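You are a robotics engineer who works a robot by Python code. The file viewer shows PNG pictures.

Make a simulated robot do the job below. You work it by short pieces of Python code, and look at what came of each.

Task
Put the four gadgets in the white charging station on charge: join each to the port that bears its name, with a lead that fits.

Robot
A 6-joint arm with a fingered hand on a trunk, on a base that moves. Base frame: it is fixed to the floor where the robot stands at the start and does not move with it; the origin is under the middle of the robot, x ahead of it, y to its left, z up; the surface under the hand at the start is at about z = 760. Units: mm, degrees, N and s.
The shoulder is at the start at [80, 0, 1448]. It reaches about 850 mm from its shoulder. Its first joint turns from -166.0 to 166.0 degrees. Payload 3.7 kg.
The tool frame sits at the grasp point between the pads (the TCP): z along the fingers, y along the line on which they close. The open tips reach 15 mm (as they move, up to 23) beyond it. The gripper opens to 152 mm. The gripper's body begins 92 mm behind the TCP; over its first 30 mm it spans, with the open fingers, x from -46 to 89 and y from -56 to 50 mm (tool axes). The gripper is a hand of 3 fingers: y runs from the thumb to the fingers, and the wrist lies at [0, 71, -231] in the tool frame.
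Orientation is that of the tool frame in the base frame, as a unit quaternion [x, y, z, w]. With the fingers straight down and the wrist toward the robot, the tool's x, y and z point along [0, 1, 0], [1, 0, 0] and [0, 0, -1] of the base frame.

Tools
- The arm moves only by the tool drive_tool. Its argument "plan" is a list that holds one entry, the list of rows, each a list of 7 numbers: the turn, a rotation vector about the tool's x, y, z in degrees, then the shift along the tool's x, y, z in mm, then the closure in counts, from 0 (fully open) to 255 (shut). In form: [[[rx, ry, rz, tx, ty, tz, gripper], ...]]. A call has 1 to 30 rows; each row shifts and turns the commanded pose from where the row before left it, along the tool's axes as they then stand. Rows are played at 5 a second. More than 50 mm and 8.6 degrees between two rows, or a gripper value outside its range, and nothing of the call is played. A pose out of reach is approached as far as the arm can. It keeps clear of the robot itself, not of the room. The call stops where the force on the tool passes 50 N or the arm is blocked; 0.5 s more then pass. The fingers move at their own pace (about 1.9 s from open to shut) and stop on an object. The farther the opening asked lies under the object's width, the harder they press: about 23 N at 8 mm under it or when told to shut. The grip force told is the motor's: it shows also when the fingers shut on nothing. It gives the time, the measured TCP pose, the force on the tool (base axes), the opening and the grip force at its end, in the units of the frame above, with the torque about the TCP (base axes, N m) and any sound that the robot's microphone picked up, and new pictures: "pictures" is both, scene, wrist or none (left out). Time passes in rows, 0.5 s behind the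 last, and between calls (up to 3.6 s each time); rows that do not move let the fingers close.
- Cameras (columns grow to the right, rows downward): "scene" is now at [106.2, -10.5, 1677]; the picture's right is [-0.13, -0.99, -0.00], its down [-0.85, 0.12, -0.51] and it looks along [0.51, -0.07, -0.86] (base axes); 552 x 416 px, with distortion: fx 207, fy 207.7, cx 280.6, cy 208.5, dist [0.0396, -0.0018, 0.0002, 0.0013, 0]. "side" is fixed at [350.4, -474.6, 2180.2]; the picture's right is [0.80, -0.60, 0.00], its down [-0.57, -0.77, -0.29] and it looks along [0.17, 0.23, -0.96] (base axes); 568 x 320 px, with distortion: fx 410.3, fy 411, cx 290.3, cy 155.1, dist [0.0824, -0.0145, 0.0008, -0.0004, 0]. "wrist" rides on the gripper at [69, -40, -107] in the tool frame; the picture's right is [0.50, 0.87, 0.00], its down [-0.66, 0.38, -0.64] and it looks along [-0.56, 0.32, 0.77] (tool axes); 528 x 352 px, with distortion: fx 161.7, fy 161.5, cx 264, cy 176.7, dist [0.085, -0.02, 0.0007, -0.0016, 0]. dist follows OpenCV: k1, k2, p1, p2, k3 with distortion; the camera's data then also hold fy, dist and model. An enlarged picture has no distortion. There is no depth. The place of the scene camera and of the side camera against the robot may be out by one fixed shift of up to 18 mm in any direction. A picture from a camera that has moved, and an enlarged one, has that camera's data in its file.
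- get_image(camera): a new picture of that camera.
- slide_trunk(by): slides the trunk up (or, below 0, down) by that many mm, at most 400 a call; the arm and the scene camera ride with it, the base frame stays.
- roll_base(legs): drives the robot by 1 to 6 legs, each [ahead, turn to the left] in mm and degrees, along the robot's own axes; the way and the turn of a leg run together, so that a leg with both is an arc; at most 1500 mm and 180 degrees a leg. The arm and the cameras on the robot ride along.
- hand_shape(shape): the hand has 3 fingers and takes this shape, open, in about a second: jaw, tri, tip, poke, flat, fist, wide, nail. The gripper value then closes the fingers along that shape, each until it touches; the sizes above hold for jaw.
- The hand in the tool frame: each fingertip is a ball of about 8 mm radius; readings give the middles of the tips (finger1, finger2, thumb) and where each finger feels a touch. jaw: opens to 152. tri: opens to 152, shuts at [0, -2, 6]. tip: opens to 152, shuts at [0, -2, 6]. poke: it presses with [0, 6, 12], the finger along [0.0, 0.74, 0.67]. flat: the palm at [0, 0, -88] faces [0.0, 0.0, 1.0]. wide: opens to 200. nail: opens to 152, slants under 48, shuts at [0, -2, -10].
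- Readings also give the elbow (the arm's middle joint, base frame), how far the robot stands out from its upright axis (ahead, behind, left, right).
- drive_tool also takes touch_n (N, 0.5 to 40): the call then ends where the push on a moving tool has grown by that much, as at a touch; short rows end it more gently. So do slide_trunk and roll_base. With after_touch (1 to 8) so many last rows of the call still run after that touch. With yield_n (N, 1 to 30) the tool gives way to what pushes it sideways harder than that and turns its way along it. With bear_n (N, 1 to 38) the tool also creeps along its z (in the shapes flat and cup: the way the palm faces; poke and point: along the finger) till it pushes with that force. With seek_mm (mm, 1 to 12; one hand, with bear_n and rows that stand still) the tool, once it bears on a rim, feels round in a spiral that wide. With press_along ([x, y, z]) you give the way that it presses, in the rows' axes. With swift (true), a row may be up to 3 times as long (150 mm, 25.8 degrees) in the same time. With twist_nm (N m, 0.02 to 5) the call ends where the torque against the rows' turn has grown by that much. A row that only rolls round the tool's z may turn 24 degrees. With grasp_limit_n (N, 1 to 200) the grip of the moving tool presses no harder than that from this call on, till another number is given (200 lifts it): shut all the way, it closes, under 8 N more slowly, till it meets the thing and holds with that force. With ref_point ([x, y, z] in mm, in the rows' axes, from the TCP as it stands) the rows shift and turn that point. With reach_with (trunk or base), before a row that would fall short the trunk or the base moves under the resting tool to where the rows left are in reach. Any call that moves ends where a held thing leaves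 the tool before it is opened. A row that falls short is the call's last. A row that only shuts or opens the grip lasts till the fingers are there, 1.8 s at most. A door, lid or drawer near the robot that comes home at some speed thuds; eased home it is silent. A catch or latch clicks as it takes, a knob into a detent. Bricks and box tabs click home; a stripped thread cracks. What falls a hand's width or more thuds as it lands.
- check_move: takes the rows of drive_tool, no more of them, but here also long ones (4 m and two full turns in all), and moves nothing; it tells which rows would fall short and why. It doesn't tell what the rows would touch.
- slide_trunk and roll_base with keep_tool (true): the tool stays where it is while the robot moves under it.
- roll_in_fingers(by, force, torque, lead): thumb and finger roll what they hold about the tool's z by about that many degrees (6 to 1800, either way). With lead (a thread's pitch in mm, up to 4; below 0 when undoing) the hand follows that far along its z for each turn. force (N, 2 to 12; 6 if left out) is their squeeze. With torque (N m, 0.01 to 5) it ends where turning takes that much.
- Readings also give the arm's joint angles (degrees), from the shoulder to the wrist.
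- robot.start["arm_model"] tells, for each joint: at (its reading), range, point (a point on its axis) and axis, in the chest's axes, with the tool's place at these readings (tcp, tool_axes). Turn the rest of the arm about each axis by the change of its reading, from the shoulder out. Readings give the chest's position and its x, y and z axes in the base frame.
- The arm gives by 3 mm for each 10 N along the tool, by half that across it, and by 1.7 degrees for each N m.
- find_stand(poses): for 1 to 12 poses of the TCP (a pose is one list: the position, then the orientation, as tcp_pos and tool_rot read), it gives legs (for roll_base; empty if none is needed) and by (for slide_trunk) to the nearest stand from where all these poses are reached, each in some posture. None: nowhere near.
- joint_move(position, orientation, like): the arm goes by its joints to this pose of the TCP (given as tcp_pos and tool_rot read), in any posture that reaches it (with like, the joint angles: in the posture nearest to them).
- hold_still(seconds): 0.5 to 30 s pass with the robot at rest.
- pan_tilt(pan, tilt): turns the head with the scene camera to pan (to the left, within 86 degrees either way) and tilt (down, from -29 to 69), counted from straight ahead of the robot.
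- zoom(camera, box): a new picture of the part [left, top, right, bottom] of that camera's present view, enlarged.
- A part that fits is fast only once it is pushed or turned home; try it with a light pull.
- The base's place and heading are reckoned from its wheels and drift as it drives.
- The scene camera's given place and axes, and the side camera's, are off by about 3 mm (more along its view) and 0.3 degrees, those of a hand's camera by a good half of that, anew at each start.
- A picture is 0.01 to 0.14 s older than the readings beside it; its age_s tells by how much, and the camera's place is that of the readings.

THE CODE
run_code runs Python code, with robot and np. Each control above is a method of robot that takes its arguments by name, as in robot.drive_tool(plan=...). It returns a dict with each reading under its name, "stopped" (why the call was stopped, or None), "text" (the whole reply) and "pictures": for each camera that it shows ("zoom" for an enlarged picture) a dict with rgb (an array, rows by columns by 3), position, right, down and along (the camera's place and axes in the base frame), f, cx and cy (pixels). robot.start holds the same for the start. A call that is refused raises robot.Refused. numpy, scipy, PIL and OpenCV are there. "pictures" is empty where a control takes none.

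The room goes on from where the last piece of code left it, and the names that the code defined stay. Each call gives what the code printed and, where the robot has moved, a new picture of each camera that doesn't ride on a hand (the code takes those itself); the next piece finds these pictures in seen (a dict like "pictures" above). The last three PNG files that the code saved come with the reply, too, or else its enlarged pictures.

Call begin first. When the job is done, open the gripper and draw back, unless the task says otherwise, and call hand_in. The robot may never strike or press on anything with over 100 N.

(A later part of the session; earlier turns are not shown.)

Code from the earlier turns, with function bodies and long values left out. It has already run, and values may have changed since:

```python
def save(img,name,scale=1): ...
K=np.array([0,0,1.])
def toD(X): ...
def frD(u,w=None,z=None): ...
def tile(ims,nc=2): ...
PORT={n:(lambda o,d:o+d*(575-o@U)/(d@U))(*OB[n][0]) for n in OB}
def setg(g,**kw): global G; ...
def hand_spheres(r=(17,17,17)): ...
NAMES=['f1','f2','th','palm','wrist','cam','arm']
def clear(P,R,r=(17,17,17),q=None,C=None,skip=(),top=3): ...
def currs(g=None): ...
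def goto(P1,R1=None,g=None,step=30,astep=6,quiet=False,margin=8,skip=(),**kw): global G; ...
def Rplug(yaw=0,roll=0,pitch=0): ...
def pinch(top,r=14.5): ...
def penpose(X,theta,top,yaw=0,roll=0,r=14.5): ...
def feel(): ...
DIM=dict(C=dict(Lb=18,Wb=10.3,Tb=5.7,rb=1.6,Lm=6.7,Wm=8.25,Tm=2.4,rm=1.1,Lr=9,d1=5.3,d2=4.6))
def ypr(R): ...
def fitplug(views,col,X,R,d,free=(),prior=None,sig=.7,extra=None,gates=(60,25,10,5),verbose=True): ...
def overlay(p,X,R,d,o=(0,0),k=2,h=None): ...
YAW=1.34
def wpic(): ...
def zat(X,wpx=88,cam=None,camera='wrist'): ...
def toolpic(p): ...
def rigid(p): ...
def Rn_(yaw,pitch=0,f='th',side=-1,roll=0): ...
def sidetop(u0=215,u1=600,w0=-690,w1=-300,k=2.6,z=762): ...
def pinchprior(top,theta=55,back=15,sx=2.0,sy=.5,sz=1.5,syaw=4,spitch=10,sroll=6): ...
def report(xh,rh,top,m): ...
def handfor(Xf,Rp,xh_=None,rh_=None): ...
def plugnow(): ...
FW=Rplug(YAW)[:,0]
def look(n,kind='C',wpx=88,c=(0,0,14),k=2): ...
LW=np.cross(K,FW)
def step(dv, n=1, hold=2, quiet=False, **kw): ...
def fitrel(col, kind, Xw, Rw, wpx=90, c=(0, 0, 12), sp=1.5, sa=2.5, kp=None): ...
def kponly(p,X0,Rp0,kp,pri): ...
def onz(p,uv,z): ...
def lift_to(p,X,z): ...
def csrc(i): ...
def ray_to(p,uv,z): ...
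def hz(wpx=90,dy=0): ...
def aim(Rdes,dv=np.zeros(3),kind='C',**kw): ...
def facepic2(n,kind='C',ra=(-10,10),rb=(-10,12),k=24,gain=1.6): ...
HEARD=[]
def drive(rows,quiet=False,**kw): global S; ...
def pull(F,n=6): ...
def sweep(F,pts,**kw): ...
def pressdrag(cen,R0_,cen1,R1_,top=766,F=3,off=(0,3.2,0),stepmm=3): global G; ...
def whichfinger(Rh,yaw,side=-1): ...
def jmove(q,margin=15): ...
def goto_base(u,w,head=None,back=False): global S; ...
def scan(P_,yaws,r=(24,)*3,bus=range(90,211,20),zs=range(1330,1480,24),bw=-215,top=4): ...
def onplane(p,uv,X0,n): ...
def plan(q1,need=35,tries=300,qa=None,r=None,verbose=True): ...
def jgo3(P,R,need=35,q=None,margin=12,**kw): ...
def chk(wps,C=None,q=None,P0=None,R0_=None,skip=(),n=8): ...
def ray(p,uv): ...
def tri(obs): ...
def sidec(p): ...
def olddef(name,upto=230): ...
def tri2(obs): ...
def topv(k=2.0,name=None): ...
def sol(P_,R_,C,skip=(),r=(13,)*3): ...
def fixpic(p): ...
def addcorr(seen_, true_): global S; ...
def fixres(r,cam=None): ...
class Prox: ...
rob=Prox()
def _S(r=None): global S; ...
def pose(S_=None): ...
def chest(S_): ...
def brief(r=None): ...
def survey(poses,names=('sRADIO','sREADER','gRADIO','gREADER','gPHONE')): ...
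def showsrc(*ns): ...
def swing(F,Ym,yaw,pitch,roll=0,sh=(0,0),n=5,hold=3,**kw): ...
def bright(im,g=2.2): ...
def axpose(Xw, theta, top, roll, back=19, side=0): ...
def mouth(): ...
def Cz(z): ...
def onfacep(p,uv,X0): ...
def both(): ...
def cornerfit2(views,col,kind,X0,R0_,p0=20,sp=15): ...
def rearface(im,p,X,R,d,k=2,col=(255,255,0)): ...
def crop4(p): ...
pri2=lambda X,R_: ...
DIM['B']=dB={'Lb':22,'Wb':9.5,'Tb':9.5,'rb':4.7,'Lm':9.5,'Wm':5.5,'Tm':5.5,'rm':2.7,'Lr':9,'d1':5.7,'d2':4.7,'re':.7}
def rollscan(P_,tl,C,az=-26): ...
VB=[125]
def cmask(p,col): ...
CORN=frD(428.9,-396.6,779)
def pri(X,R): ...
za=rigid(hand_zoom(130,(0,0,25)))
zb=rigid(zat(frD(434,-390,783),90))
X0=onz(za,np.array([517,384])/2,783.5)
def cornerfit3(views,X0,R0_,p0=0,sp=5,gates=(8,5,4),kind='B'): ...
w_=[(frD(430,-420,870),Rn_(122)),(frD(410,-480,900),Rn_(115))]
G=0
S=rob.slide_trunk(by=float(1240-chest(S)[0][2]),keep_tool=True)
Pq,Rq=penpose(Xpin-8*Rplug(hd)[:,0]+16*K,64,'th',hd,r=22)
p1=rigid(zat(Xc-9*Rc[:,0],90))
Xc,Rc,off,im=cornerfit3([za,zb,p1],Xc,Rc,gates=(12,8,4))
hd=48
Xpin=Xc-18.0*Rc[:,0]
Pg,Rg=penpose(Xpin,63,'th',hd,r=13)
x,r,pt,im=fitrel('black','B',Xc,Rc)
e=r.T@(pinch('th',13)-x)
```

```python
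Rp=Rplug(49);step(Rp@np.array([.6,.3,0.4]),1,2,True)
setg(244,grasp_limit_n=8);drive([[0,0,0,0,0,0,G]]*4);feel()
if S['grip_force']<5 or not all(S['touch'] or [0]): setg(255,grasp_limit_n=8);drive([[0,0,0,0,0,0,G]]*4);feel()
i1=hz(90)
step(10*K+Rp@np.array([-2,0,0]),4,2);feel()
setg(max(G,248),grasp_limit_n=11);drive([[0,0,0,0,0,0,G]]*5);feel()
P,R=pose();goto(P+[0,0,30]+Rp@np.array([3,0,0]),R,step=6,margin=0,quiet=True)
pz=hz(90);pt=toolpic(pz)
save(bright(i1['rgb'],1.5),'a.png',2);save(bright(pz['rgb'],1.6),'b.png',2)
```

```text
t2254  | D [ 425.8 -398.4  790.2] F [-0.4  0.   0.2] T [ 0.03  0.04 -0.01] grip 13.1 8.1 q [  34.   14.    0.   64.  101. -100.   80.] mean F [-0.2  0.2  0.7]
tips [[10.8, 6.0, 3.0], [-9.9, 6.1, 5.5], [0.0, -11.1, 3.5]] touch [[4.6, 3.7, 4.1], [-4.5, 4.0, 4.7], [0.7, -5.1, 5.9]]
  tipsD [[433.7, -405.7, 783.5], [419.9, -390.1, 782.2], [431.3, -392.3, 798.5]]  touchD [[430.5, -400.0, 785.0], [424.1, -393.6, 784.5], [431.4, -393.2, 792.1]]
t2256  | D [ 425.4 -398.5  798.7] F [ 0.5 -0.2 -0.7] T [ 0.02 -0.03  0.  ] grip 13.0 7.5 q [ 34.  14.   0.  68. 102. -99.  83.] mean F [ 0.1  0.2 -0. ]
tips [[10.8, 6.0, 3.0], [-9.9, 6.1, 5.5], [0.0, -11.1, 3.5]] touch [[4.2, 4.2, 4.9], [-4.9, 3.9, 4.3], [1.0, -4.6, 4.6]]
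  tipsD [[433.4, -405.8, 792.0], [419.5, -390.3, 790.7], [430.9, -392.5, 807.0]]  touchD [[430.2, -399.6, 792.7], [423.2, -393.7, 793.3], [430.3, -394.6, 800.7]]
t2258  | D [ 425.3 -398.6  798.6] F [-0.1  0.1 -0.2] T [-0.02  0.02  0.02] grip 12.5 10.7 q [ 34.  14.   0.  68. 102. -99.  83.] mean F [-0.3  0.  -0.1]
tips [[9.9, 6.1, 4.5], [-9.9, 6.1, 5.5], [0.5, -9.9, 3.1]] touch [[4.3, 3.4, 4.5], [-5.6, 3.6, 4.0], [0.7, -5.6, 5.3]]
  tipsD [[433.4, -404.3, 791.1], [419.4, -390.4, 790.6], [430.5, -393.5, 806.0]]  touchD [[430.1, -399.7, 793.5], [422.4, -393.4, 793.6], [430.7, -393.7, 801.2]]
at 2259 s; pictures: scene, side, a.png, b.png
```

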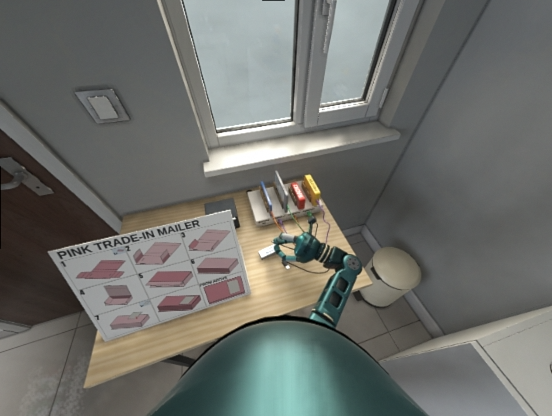

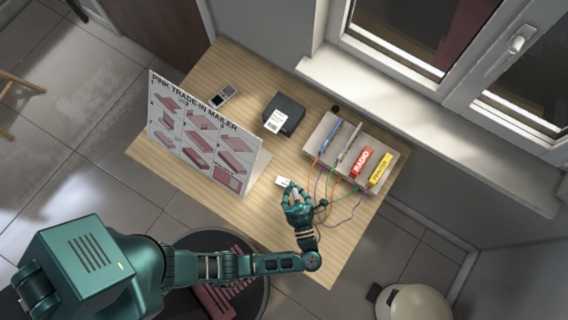

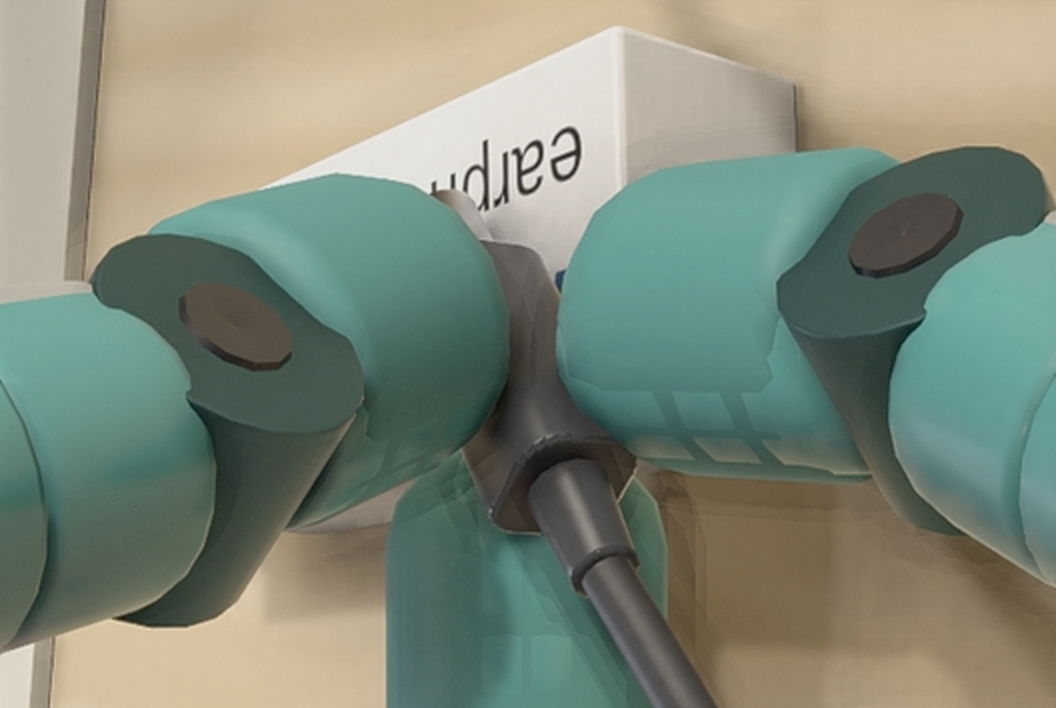

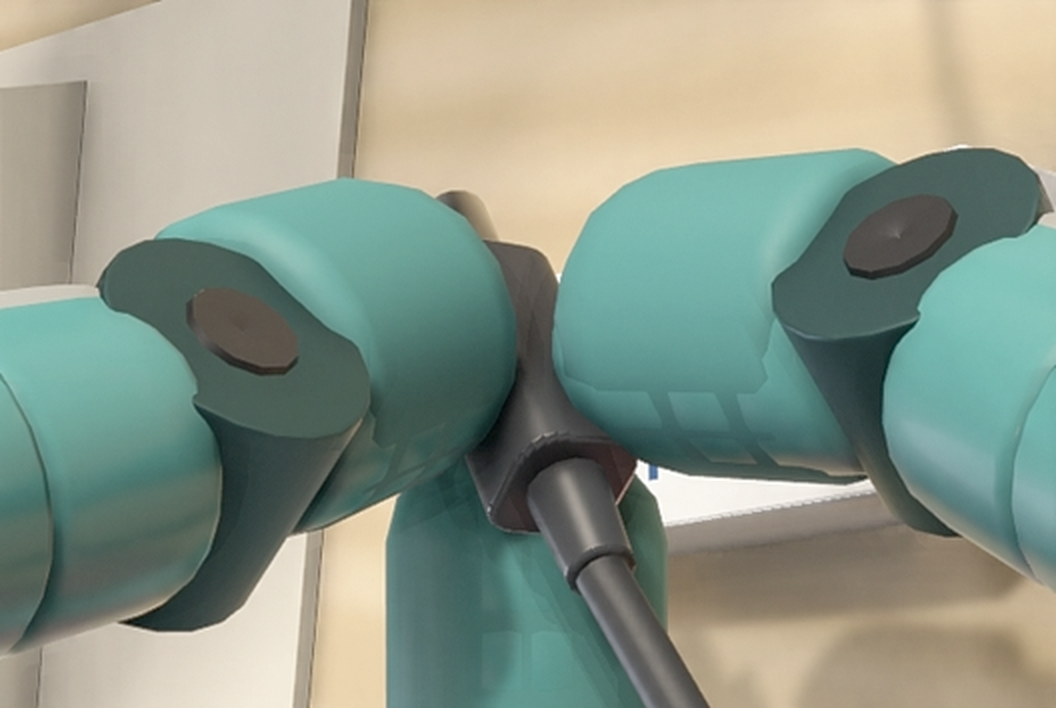

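```python
x0,r0,pri,m=pinchprior('th',66,17,sx=3,sy=.7,sz=3,syaw=5,spitch=10,sroll=8)
kp=[((-30.2,0,0),(600,567)),((-21.8,-4.0,4.0),(540,438)),((-21.8,4.0,4.0),(492,524)),((-21.8,-4.0,-4.0),(634,452)),((-.2,-4.0,-4.0),(542,252)),((8.8,-1.6,-1.4),(462,192))]
xh,rh=kponly(pt,x0,r0,kp,pri);report(xh,rh,'th',m)
im=rearface(np.ascontiguousarray(bright(overlay(pt,xh,rh,dB),1.5)),pt,xh,rh,dB)
save(im[130:630,380:760],'a.png',2)
Yp=PORT['gRADIO']+frD(.2,1,0)
for ro in (0,-30,-60,-90,30,60):
    for z in (1240,1290):
        P1,R1=handfor(Yp-3*FW,Rplug(YAW,ro));print(ro,z,sol(P1,R1,Cz(z)),clear(P1,R1,currs())[:3])
topv(2,'b.png')
```

```text
cost 9.4 [ 3.  7. -2. -0. -2. -5.  2. -3. -2. -2.  2.  3.]
in hand: theta 69.2 yaw -0.5 roll -6.2 pinch in plug frame [-16.97  -0.78  -5.46] top tip [-13.05  -2.9   10.03]
0 1240 m40 q5 123 q6 -49 q7 67 c1radi [(2.4, 'radio', 'th'), (20.7, 'station', 'f1'), (28.5, 'p2', 'f1')]
0 1290 m32 q5 131 q6 -58 q7 53 c1radi [(2.4, 'radio', 'th'), (20.7, 'station', 'f1'), (28.5, 'p2', 'f1')]
-30 1240 m47 q5 116 q6 -56 q7 43 c1radi [(2.5, 'radio', 'th'), (19.2, 'station', 'f2'), (27.5, 'p2', 'f1')]
-30 1290 m40 q5 123 q6 -63 q7 29 c1radi [(2.5, 'radio', 'th'), (19.2, 'station', 'f2'), (27.5, 'p2', 'f1')]
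-60 1240 m54 q5 107 q6 -60 q7 19 c1radi [(2.6, 'radio', 'th'), (13.4, 'g1', 'th'), (17.6, 'station', 'f2')]
-60 1290 m48 q5 113 q6 -65 q7 4 c1radi [(2.6, 'radio', 'th'), (13.4, 'g1', 'th'), (17.6, 'station', 'f2')]
-90 1240 m53 q5 96 q6 -61 q7 -5 c1radi [(2.7, 'radio', 'th'), (7.8, 'g1', 'th'), (18.4, 'station', 'f2')]
-90 1290 m45 q5 104 q6 -63 q7 -21 c1radi [(2.7, 'radio', 'th'), (7.8, 'g1', 'th'), (18.4, 'station', 'f2')]
30 1240 m37 q5 126 q6 -41 q7 92 c1radi [(2.3, 'radio', 'th'), (16.7, 'station', 'f1'), (20.1, 'g2', 'f1')]
30 1290 m26 q5 137 q6 -52 q7 77 c1radi [(2.3, 'radio', 'th'), (16.7, 'station', 'f1'), (20.1, 'g2', 'f1')]
60 1240 m39 q5 124 q6 -34 q7 121 c1radi [(2.3, 'radio', 'th'), (7.3, 'p2', 'th'), (15.5, 'station', 'f1')]
60 1290 m23 q5 140 q6 -46 q7 101 c1radi [(2.3, 'radio', 'th'), (7.3, 'p2', 'th'), (15.5, 'station', 'f1')]
at 2259 s; pictures: a.png, b.png
```

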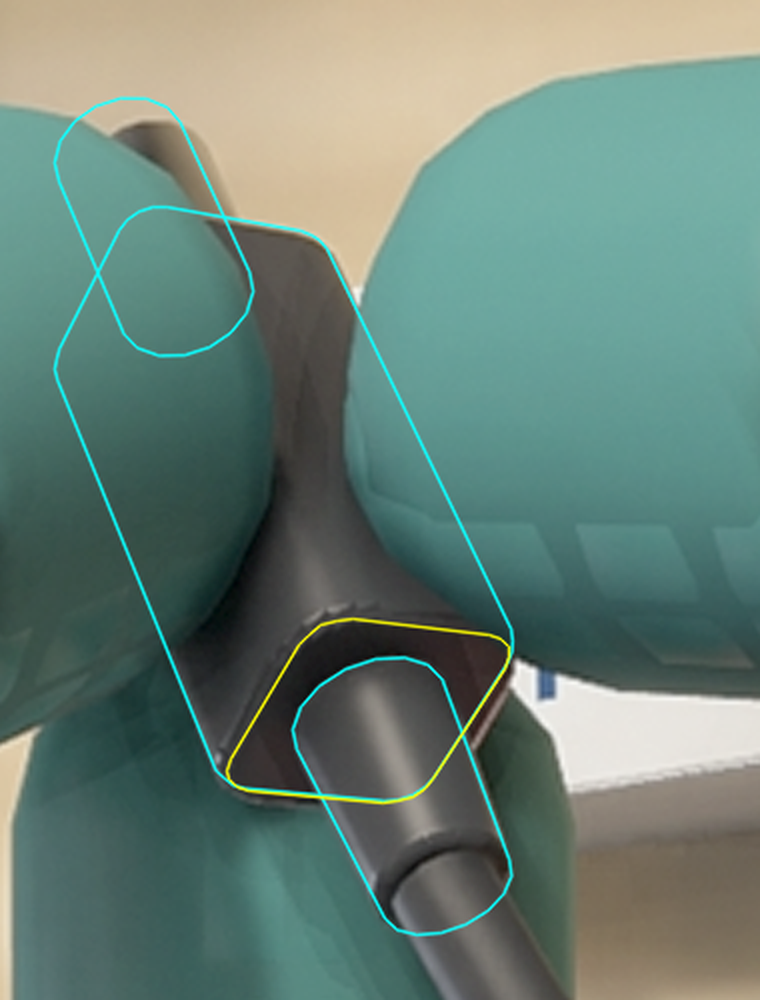

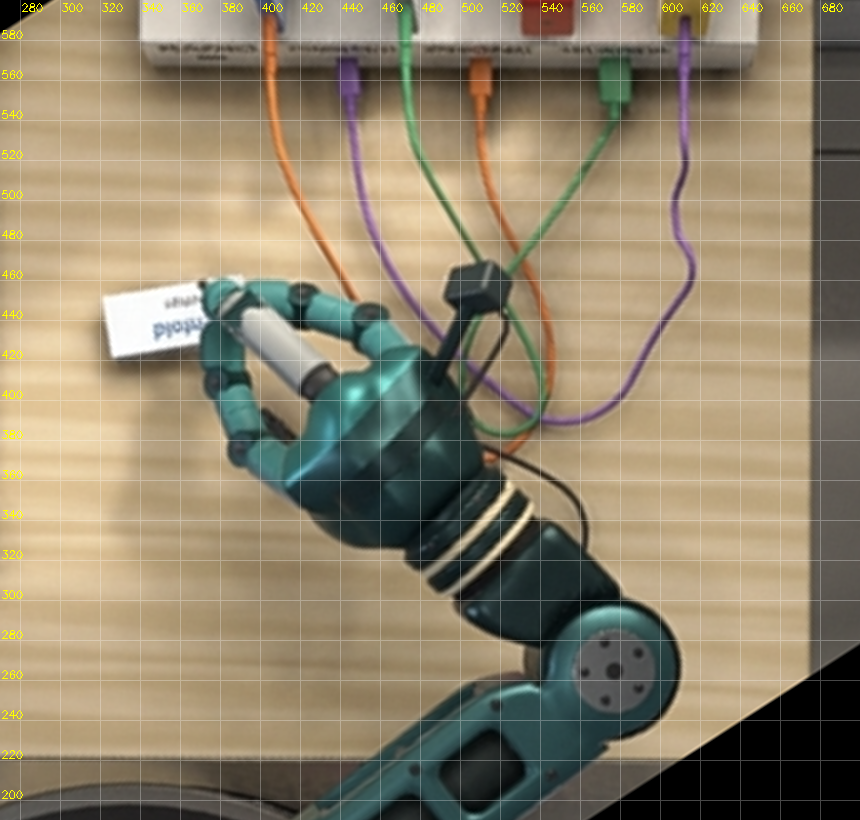

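```python
CORDS={'gR':[(545,-473,855),(520,-476,846),(503,-484,830),(485,-497,808),(455,-518,785),(420,-540,772)],
'gS':[(535,-572,779),(510,-556,782),(480,-535,792),(455,-518,797),(420,-500,785)],
'pG':[(545,-606,840),(510,-607,827),(480,-604,797),(460,-612,770)],
'oS':[(538,-508,779),(500,-515,768),(460,-535,763)],
'oG':[(545,-409,839),(515,-411,826),(490,-420,800),(460,-440,775),(420,-462,763)],
'pS':[(536,-442,779),(500,-450,768),(460,-468,763)]}
def dense(c):
    c=np.array(c,float);return np.vstack([np.linspace(a,b,8) for a,b in zip(c,c[1:])])
def cordclear(P,R,r=None,top=3):
    H=hand_spheres(r or currs());X=toD(P+H[:,:3]@R.T);o=[]
    for n,c in CORDS.items():
        d=np.linalg.norm(X[:,None]-dense(c)[None],axis=2)-H[:,3:4]-1.7;i=np.unravel_index(d.argmin(),d.shape)[0];o.append((round(float(d.min())),n,NAMES[int(H[i,4])]))
    return sorted(o)[:top]
for ro in (15,0,-15,-30,-45,-60,-75):
    print(ro,[cordclear(*handfor(Yp-b*FW,Rplug(YAW,ro))) for b in (0,20)],clear(*handfor(Yp,Rplug(YAW,ro)),currs(),skip=('radio',))[:2])
```

```text
15 [[(9, 'gR', 'f2'), (14, 'pG', 'f1'), (24, 'gS', 'f1')], [(14, 'gR', 'f2'), (14, 'pG', 'f1'), (25, 'gS', 'f1')]] [(17.2, 'station', 'f1'), (24.9, 'g2', 'f1')]
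0 [[(5, 'gR', 'f2'), (11, 'pG', 'f1'), (33, 'gS', 'f1')], [(6, 'gR', 'f2'), (13, 'pG', 'f1'), (33, 'gS', 'f1')]] [(19.6, 'station', 'f1'), (26.7, 'p2', 'f1')]
-15 [[(3, 'gR', 'f2'), (12, 'pG', 'f1'), (33, 'gS', 'f2')], [(1, 'gR', 'f2'), (17, 'pG', 'f1'), (25, 'gS', 'f2')]] [(19.7, 'station', 'f2'), (24.8, 'p2', 'f1')]
-30 [[(2, 'gR', 'f2'), (17, 'pG', 'f1'), (24, 'gS', 'f2')], [(-1, 'gR', 'f2'), (17, 'gS', 'f2'), (24, 'pG', 'f1')]] [(18.0, 'station', 'f2'), (25.7, 'p2', 'f1')]
-45 [[(2, 'gR', 'f2'), (16, 'gS', 'f2'), (21, 'oS', 'f2')], [(0, 'gR', 'f2'), (8, 'gS', 'f2'), (25, 'oS', 'f2')]] [(16.9, 'station', 'f2'), (22.6, 'o1', 'f2')]
-60 [[(3, 'gR', 'f2'), (8, 'gS', 'f2'), (17, 'oS', 'f2')], [(0, 'gS', 'f2'), (2, 'gR', 'f2'), (20, 'oS', 'f2')]] [(11.5, 'g1', 'th'), (16.3, 'station', 'f2')]
-75 [[(-1, 'gS', 'f2'), (0, 'gR', 'th'), (18, 'oS', 'f2')], [(-7, 'gS', 'f2'), (3, 'gR', 'f2'), (18, 'oS', 'f2')]] [(5.0, 'g1', 'th'), (16.3, 'station', 'f2')]
at 2259 s; pictures: none, as the robot has not moved
```

```python
RB=Rplug(YAW,0)
wps=[handfor(frD(455,-410,880),Rplug(38)),handfor(frD(490,-490,895),Rplug(15)),handfor(Yp-50*FW+45*K,RB),handfor(Yp-35*FW+8*K,RB),handfor(Yp-24*FW,RB)]
chk(wps);print([cordclear(*w,top=1) for w in wps])
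for i,(P1,R1) in enumerate(wps):
    goto(P1,R1,step=12 if i<3 else 6,astep=4.5,quiet=i<4,margin=2,**({'touch_n':3} if i>=3 else {}))
step([0,0,0],hold=3)
pz=hz(90);pt=toolpic(pz);save(bright(overlay(pt,xh,rh,dB),1.5),'b.png');feel();save(wpic()['rgb'],'c.png',2)
topv(2,'a.png')
```

```text
[ 441. -423.  882.] [ 35  10   0  84 109 -86 100] m 19 jump 2 (43.0, 'ear', 'f2')
[ 472. -497.  897.] [ 36   7   0  92 107 -64  97] m 31 jump 3 (69.3, 'g1', 'f1')
[ 502. -543.  881.] [ 32   8   0  87 111 -48  86] m 53 jump 2 (52.8, 'radio', 'th')
[ 517. -542.  844.] [ 30  11   0  75 119 -51  74] m 45 jump 2 (34.4, 'radio', 'th')
[ 528. -542.  836.] [ 29  13   0  71 121 -51  71] m 43 jump 1 (23.4, 'radio', 'th')
[[(69, 'gR', 'f1')], [(56, 'gR', 'f1')], [(50, 'gR', 'f2')], [(18, 'gR', 'f2')], [(8, 'gR', 'f2')]]
t2267  | D [ 526.9 -543.5  834.7] F [ 0.3 -0.  -0.1] T [ 0.03 -0.    0.  ] grip 12.4 11.7 q [ 29.  13.   0.  71. 121. -51.  70.] 
t2268  | D [ 526.6 -543.2  834.7] F [ 0.1 -0.4 -0.3] T [ 0.01  0.03 -0.02] grip 12.4 11.6 q [ 29.  13.   0.  71. 121. -51.  70.] mean F [ 0.3  0.3 -0.3]
tips [[9.9, 6.1, 4.5], [-9.9, 6.1, 5.5], [0.5, -9.9, 3.1]] touch [[4.7, 4.1, 4.2], [-4.2, 3.5, 3.8], [1.4, -4.3, 6.3]]
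  tipsD [[528.9, -552.3, 826.4], [529.2, -532.5, 828.1], [533.0, -544.4, 842.8]]  touchD [[529.2, -547.3, 828.9], [528.7, -538.5, 830.5], [534.0, -544.6, 836.4]]
at 2268 s; pictures: scene, side, b.png, c.png, a.png
```

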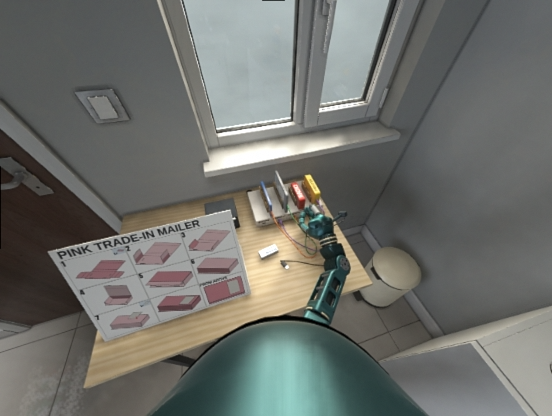

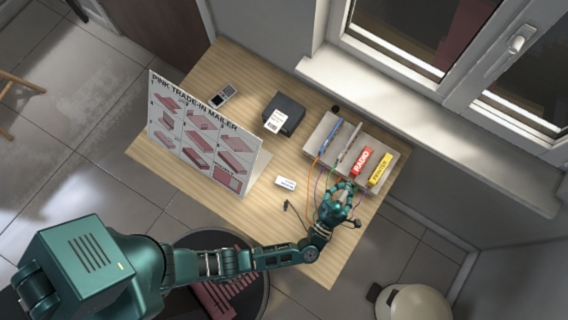

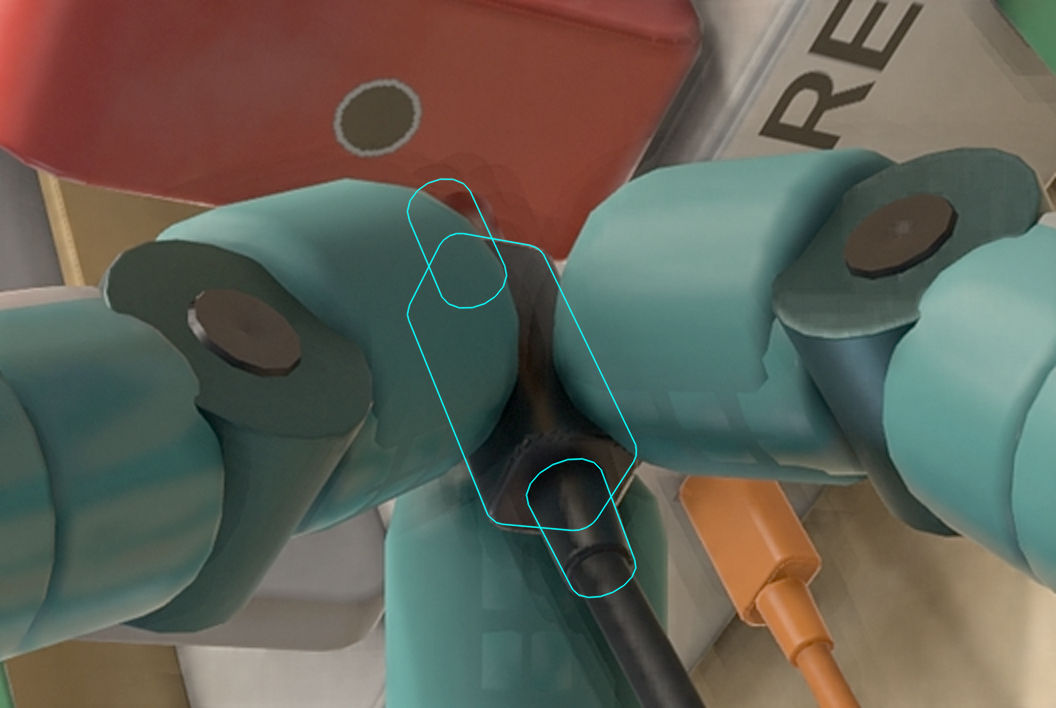

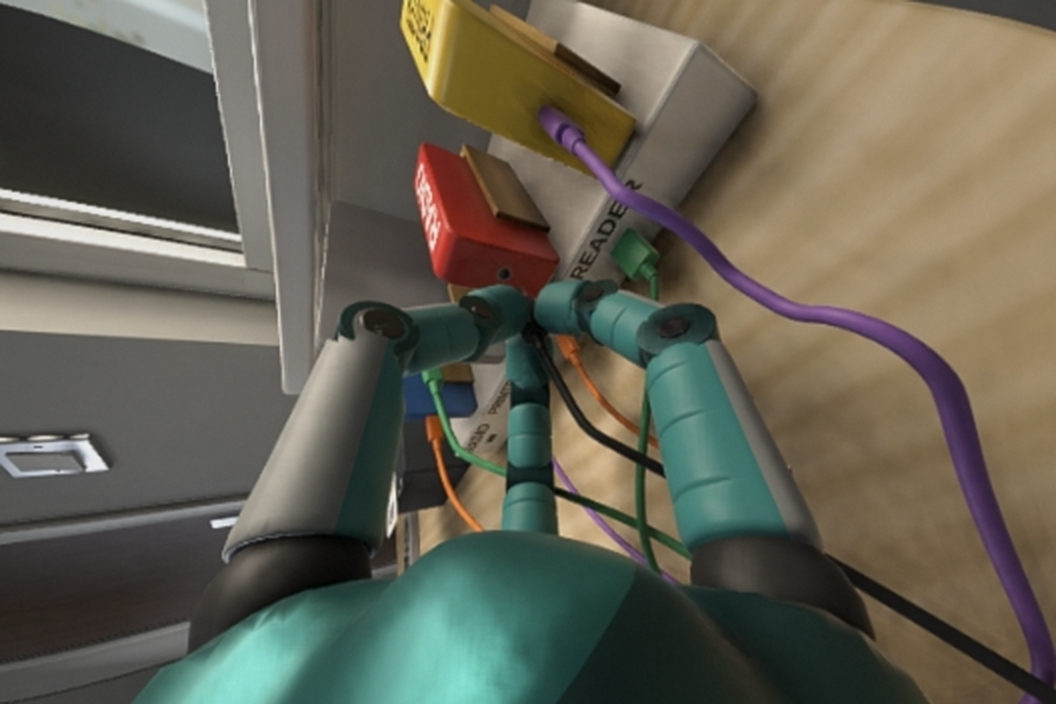

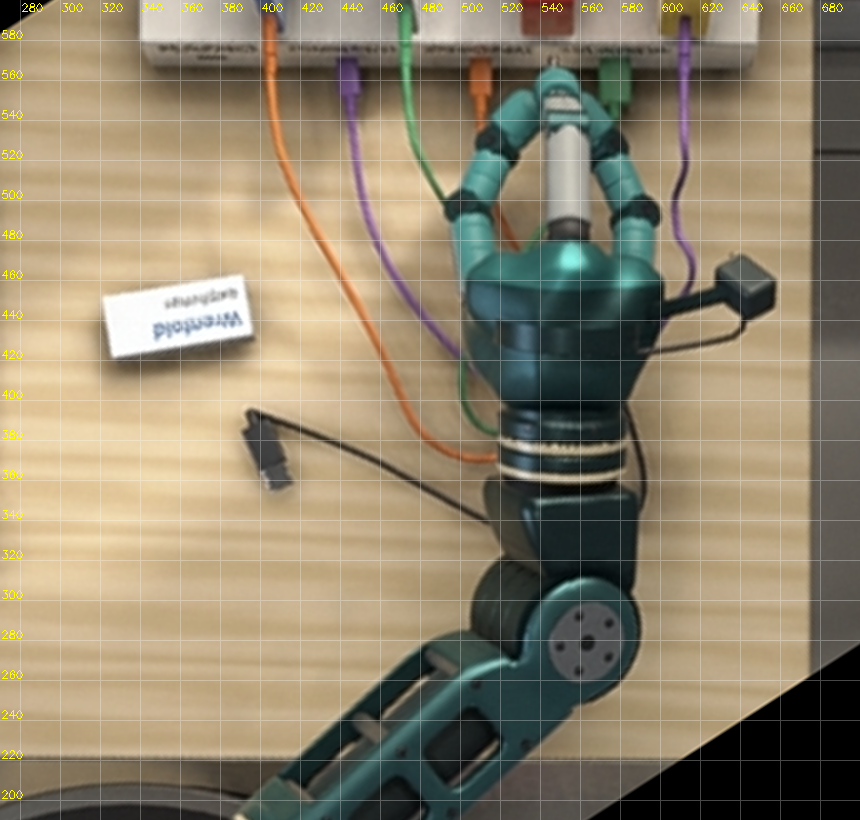

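```python
p,Y,im=look('gRADIO','B')
Xp,Rp_=plugnow();e=Rplug(YAW).T@(Y-(Xp+dB['Lm']*Rp_[:,0]))
aim(RB,Rplug(YAW)@np.array([e[0]-5,e[1],e[2]]),kind='B',touch_n=2.5);brief()
p,Y,im=look('gRADIO','B');save(bright(im,1.6),'a.png')
pz_,im2=facepic2('gRADIO','B',gain=1.8);save(im2,'b.png')
sz=sidec(zat(PORT['gRADIO']-12*FW,30,camera='side'));Xp,Rp_=plugnow();save(overlay(sz,Xp,Rp_,dB),'c.png')
```

```text
port score 0.95 [ 571.6 -537.2  832.2] port - nose tip (f,l,n) [16.5  3.4 -0.6] plug ypr [ 1.3  0.2 -0.1]
t2269  | D [ 539.2 -538.8  834.8] F [ 0.1 -0.7  0.4] T [ 0.01 -0.    0.02] grip 12.4 11.2 q [ 27.  14.   0.  69. 122. -50.  69.] mean F [ 0.1 -0.1  0. ]
port score 0.75 [ 571.6 -537.3  833. ] port - nose tip (f,l,n) [ 3.8 -1.1  0.2] plug ypr [ 1.7 -0.1  0.3]
nose tip to face (model) 3.7
at 2269 s; pictures: scene, side, a.png, b.png, c.png
```

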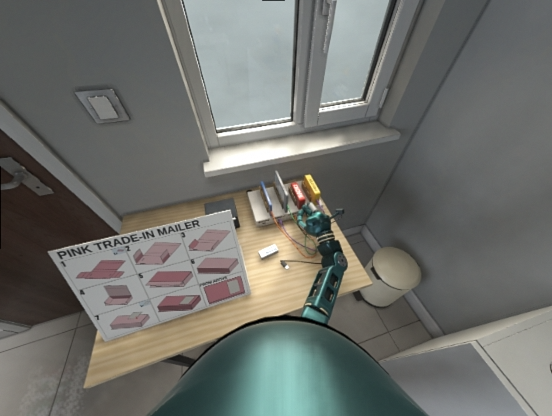

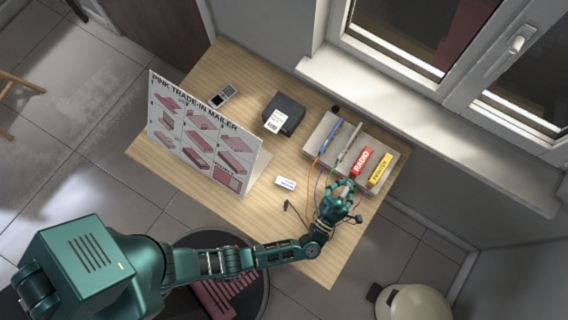

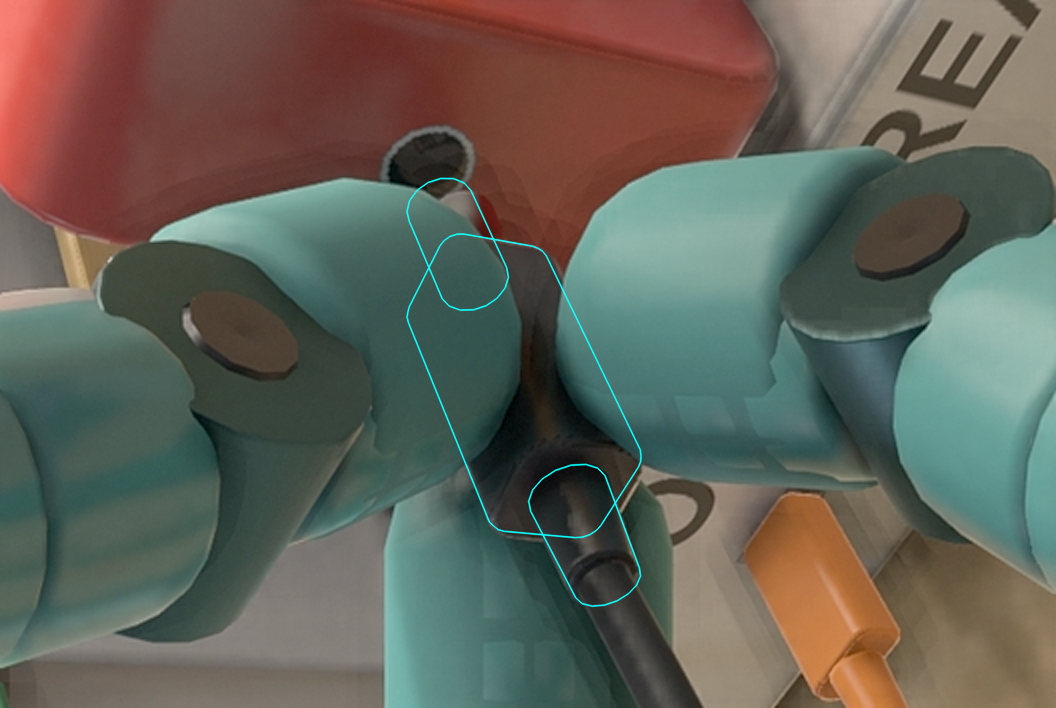

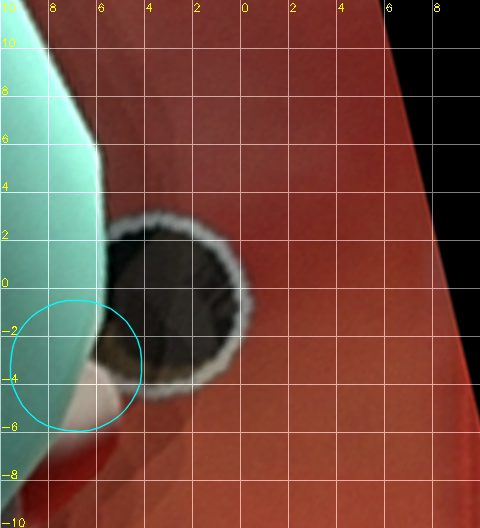

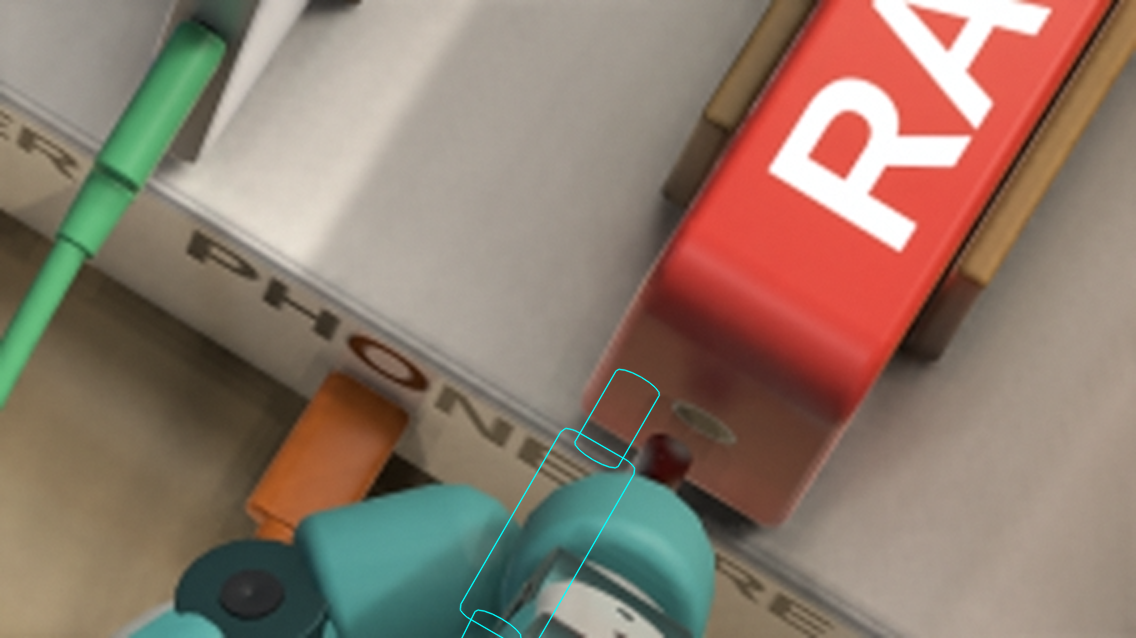

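```python
nh=len(HEARD)
step(-1.4*LW+2.5*FW,3,3,True)
pz_,ia=facepic2('gRADIO','B',gain=1.8);s1=zat(PORT['gRADIO']-12*FW,30,camera='side')['rgb']
P0=pose()[0]
step(8*FW,16,0,touch_n=2);print('moved',Rplug(YAW).T@(pose()[0]-P0))
pz_,ib=facepic2('gRADIO','B',gain=1.8);s2=zat(PORT['gRADIO']-12*FW,30,camera='side')['rgb']
save(tile([ia,ib]),'b.png');save(tile([s1[130:300,250:450],s2[130:300,250:450]]),'c.png',3);save(bright(pz_['rgb'],1.5),'a.png',2);feel()
```

```text
nose tip to face (model) 0.2
t2272 STOP: stopped in row 8: the force on the tool changed by as much as was aske | D [ 544.6 -539.6  833.9] F [-0.2  0.2 -0.7] T [0.02 0.02 0.04] grip 12.4 11.4 q [ 27.  15.   0.  68. 123. -50.  69.] 
moved [ 1.8  -0.09 -0.9 ]
nose tip to face (model) -1.6
tips [[9.9, 6.1, 4.5], [-9.9, 6.1, 5.5], [0.5, -9.9, 3.1]] touch [[5.3, 3.5, 4.2], [-4.4, 4.0, 4.5], [1.0, -4.0, 6.6]]
  tipsD [[546.9, -548.6, 825.5], [547.1, -528.8, 827.4], [551.0, -540.8, 841.9]]  touchD [[547.4, -544.3, 828.6], [547.1, -534.6, 829.1], [552.2, -540.5, 835.2]]
at 2273 s; pictures: scene, side, b.png, c.png, a.png
```

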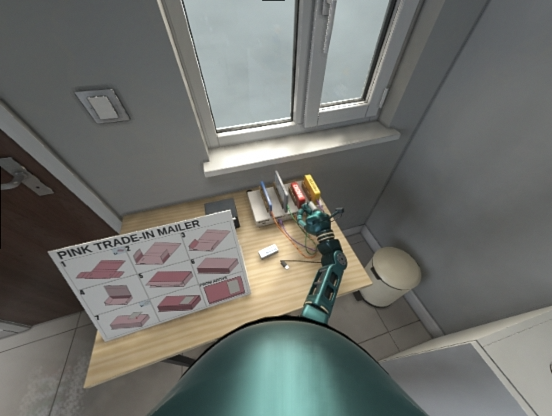

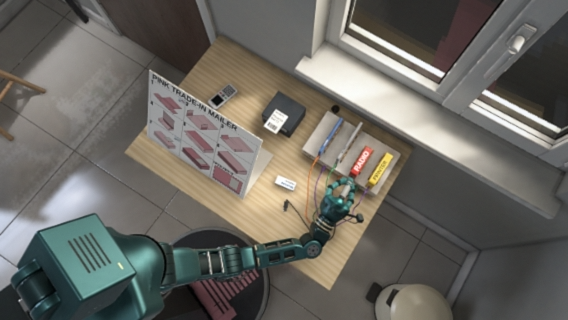

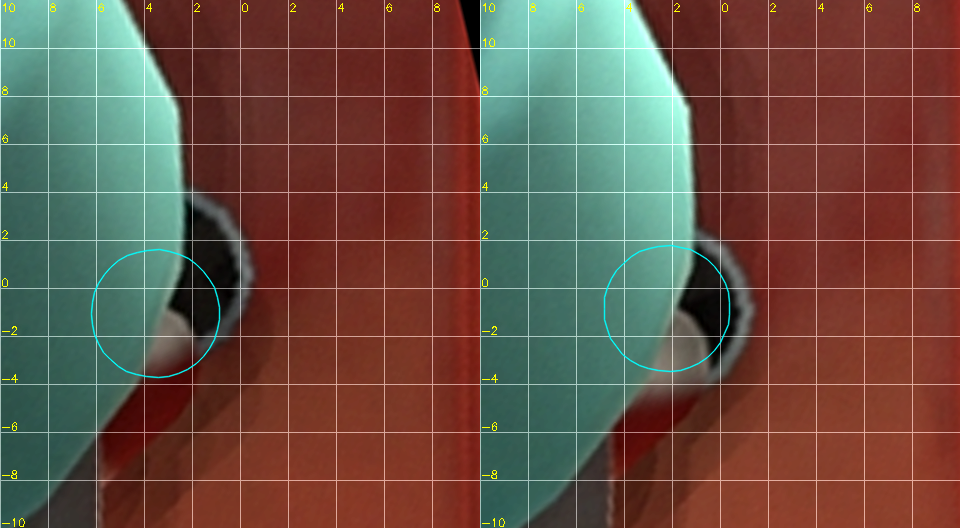

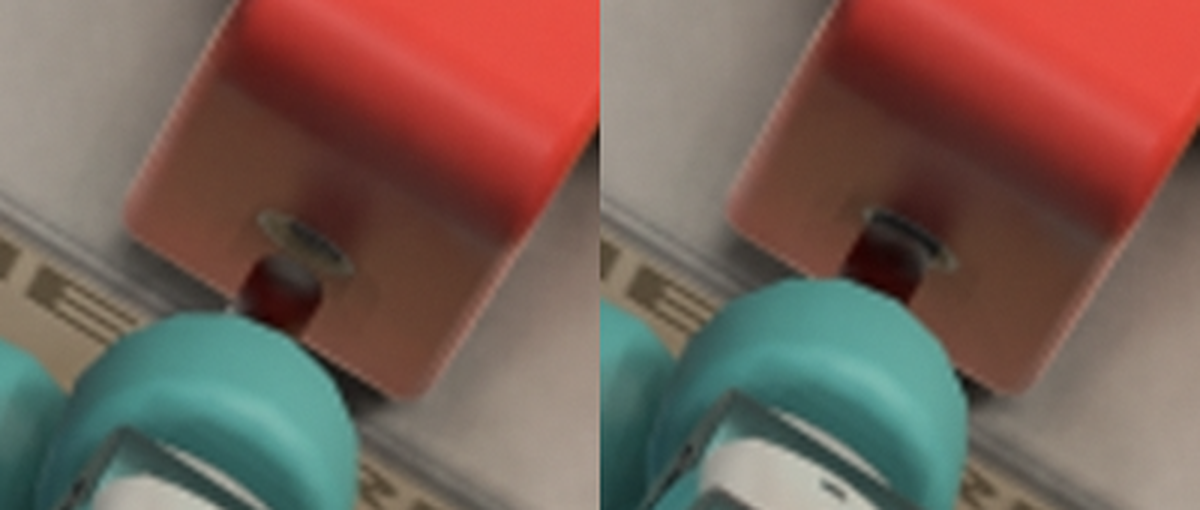

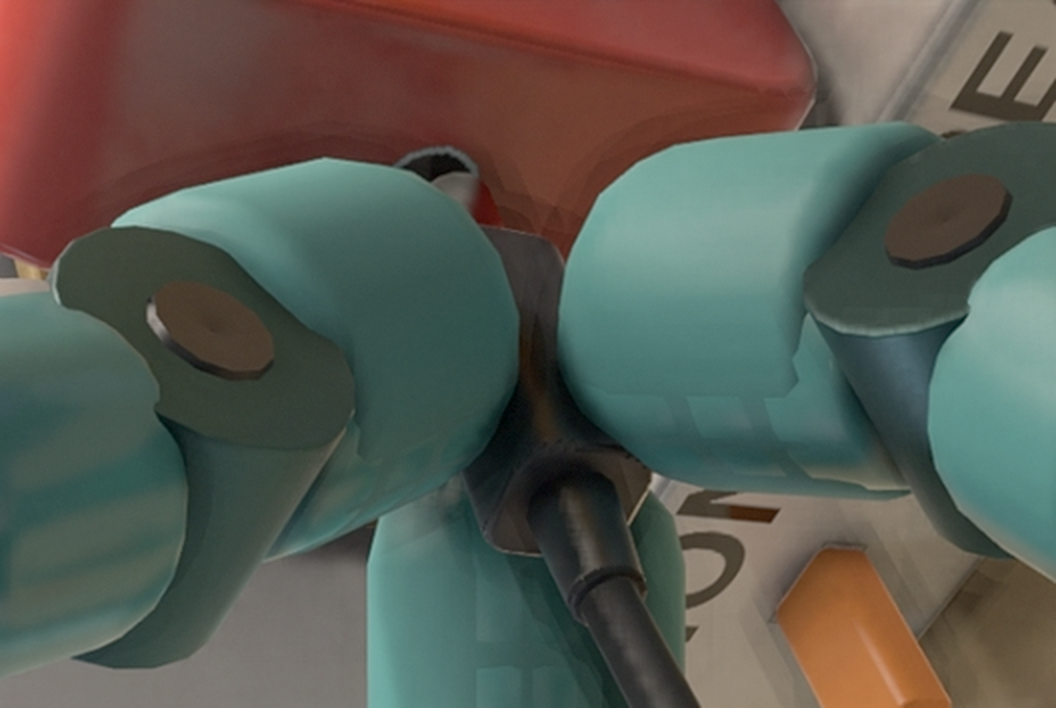

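```python
step(-0.5*LW+1.7*K-0.5*FW,2,3,True)
pz_,ia=facepic2('gRADIO','B',gain=1.8)
P0=pose()[0]
step(8*FW,16,0,touch_n=2.5);print('moved',Rplug(YAW).T@(pose()[0]-P0))
pz_,ib=facepic2('gRADIO','B',gain=1.8);s2=zat(PORT['gRADIO']-12*FW,30,camera='side')['rgb']
save(tile([ia,ib]),'b.png');save(s2[130:300,250:450],'c.png',3);save(bright(pz_['rgb'],1.5),'a.png',2);feel()
```

```text
nose tip to face (model) -1.5
t2275 STOP: stopped in row 7: the force on the tool changed by as much as was aske | D [ 546.7 -539.1  836.1] F [ 1.  -0.9  0.3] T [0.03 0.02 0.01] grip 12.4 10.8 q [ 27.  15.   0.  68. 123. -49.  69.] 
moved [ 2.28  1.88 -1.  ]
nose tip to face (model) -3.8
tips [[9.9, 6.1, 4.5], [-9.9, 6.1, 5.5], [0.5, -9.9, 3.1]] touch [[4.0, 3.8, 5.0], [-3.9, 4.0, 4.1], [1.2, -3.9, 5.4]]
  tipsD [[549.0, -548.1, 827.7], [549.2, -528.4, 829.6], [553.1, -540.3, 844.1]]  touchD [[550.1, -542.4, 830.4], [548.9, -534.6, 831.4], [553.1, -540.3, 837.7]]
at 2275 s; pictures: scene, side, b.png, c.png, a.png
```

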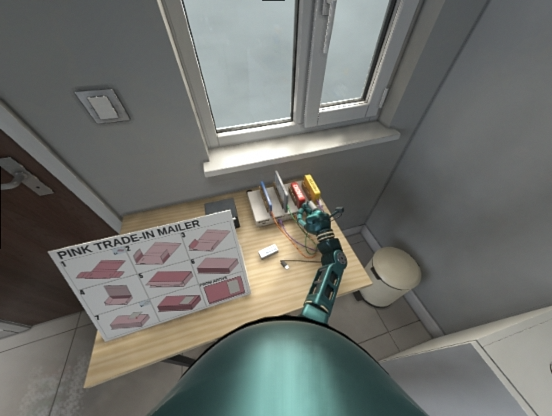

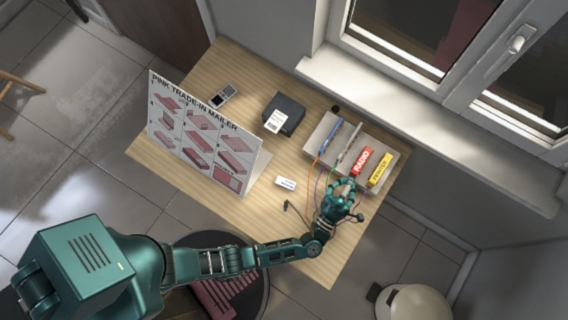

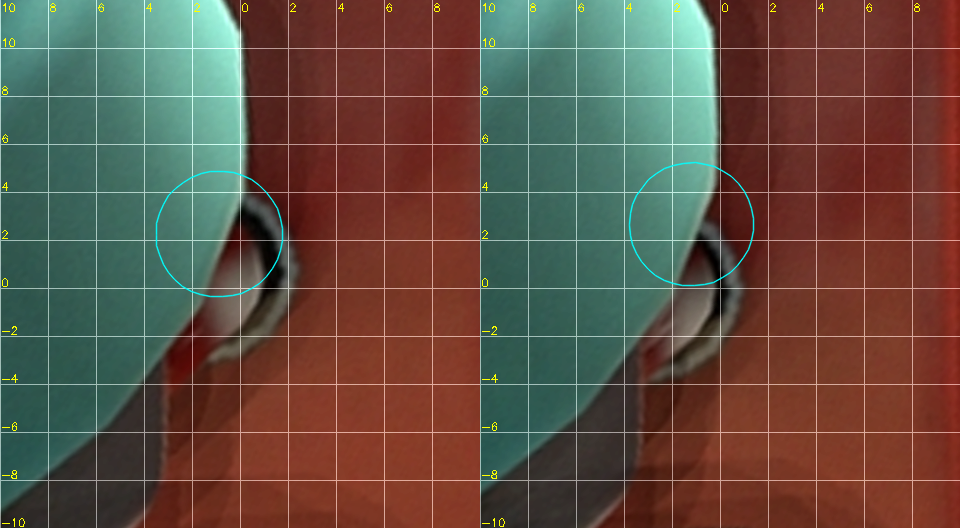

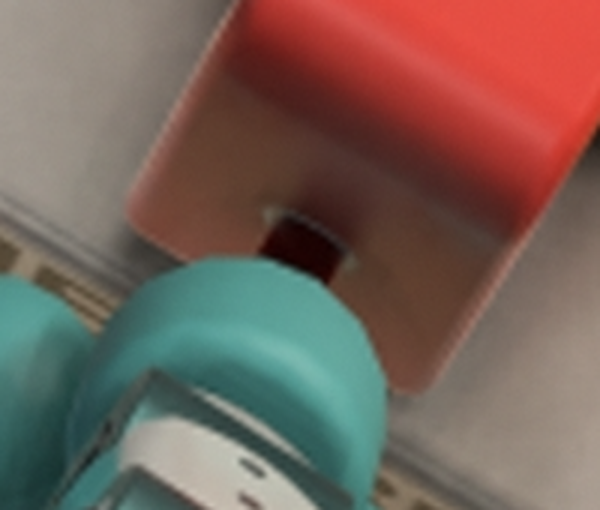

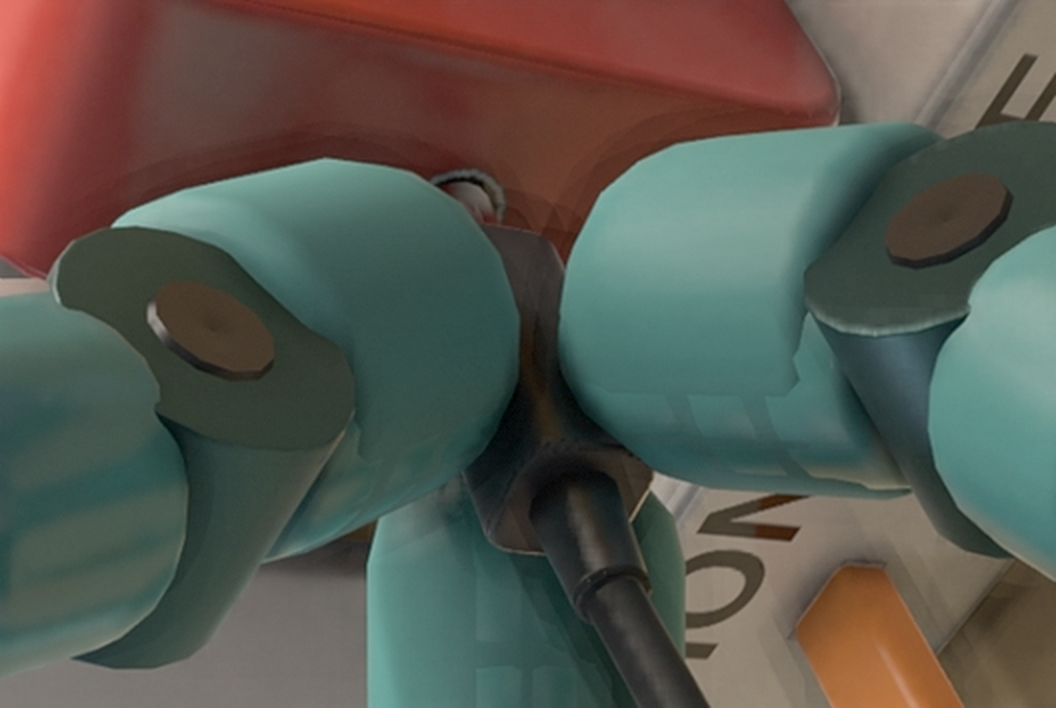

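```python
sweep(6,[(0,0)]*7);p1_=hz(80)
if len(HEARD)==nh: sweep(11,[(0,0)]*7)
p2_=hz(80);feel()
s2=zat(PORT['gRADIO']-12*FW,30,camera='side')['rgb']
save(bright(tile([p1_['rgb'],p2_['rgb']],1),1.6),'a.png',1.7);save(s2[130:300,250:450],'c.png',3)
```

```text
t2277  | D [ 548.  -540.2  836.2] F [-5.6  0.1  1.7] T [ 0.01 -0.01 -0.03] grip 12.5 11.0 q [ 26.  16.   0.  67. 123. -49.  68.] mean F [-4.2 -0.4  0.7]
moved [ 1.3 -1.1  0.1]
t2280  | D [ 553.1 -538.9  836.1] F [-8.2 -0.9  1.3] T [ 0.01 -0.03 -0.01] grip 12.6 11.1 q [ 26.  16.   0.  66. 124. -49.  67.] mean F [-8.4 -0.3  0.8]
moved [ 5.1  1.1 -0.1]
tips [[9.9, 6.1, 4.5], [-9.9, 6.6, 3.7], [0.5, -9.9, 3.1]] touch [[5.1, 3.8, 4.2], [-3.7, 5.0, 4.4], [1.5, -4.5, 5.7]]
  tipsD [[555.5, -547.9, 827.8], [553.8, -528.2, 829.8], [559.5, -540.1, 844.2]]  touchD [[555.8, -543.3, 830.5], [555.2, -534.5, 830.3], [560.0, -540.4, 838.1]]
at 2280 s; pictures: scene, side, a.png, c.png
```

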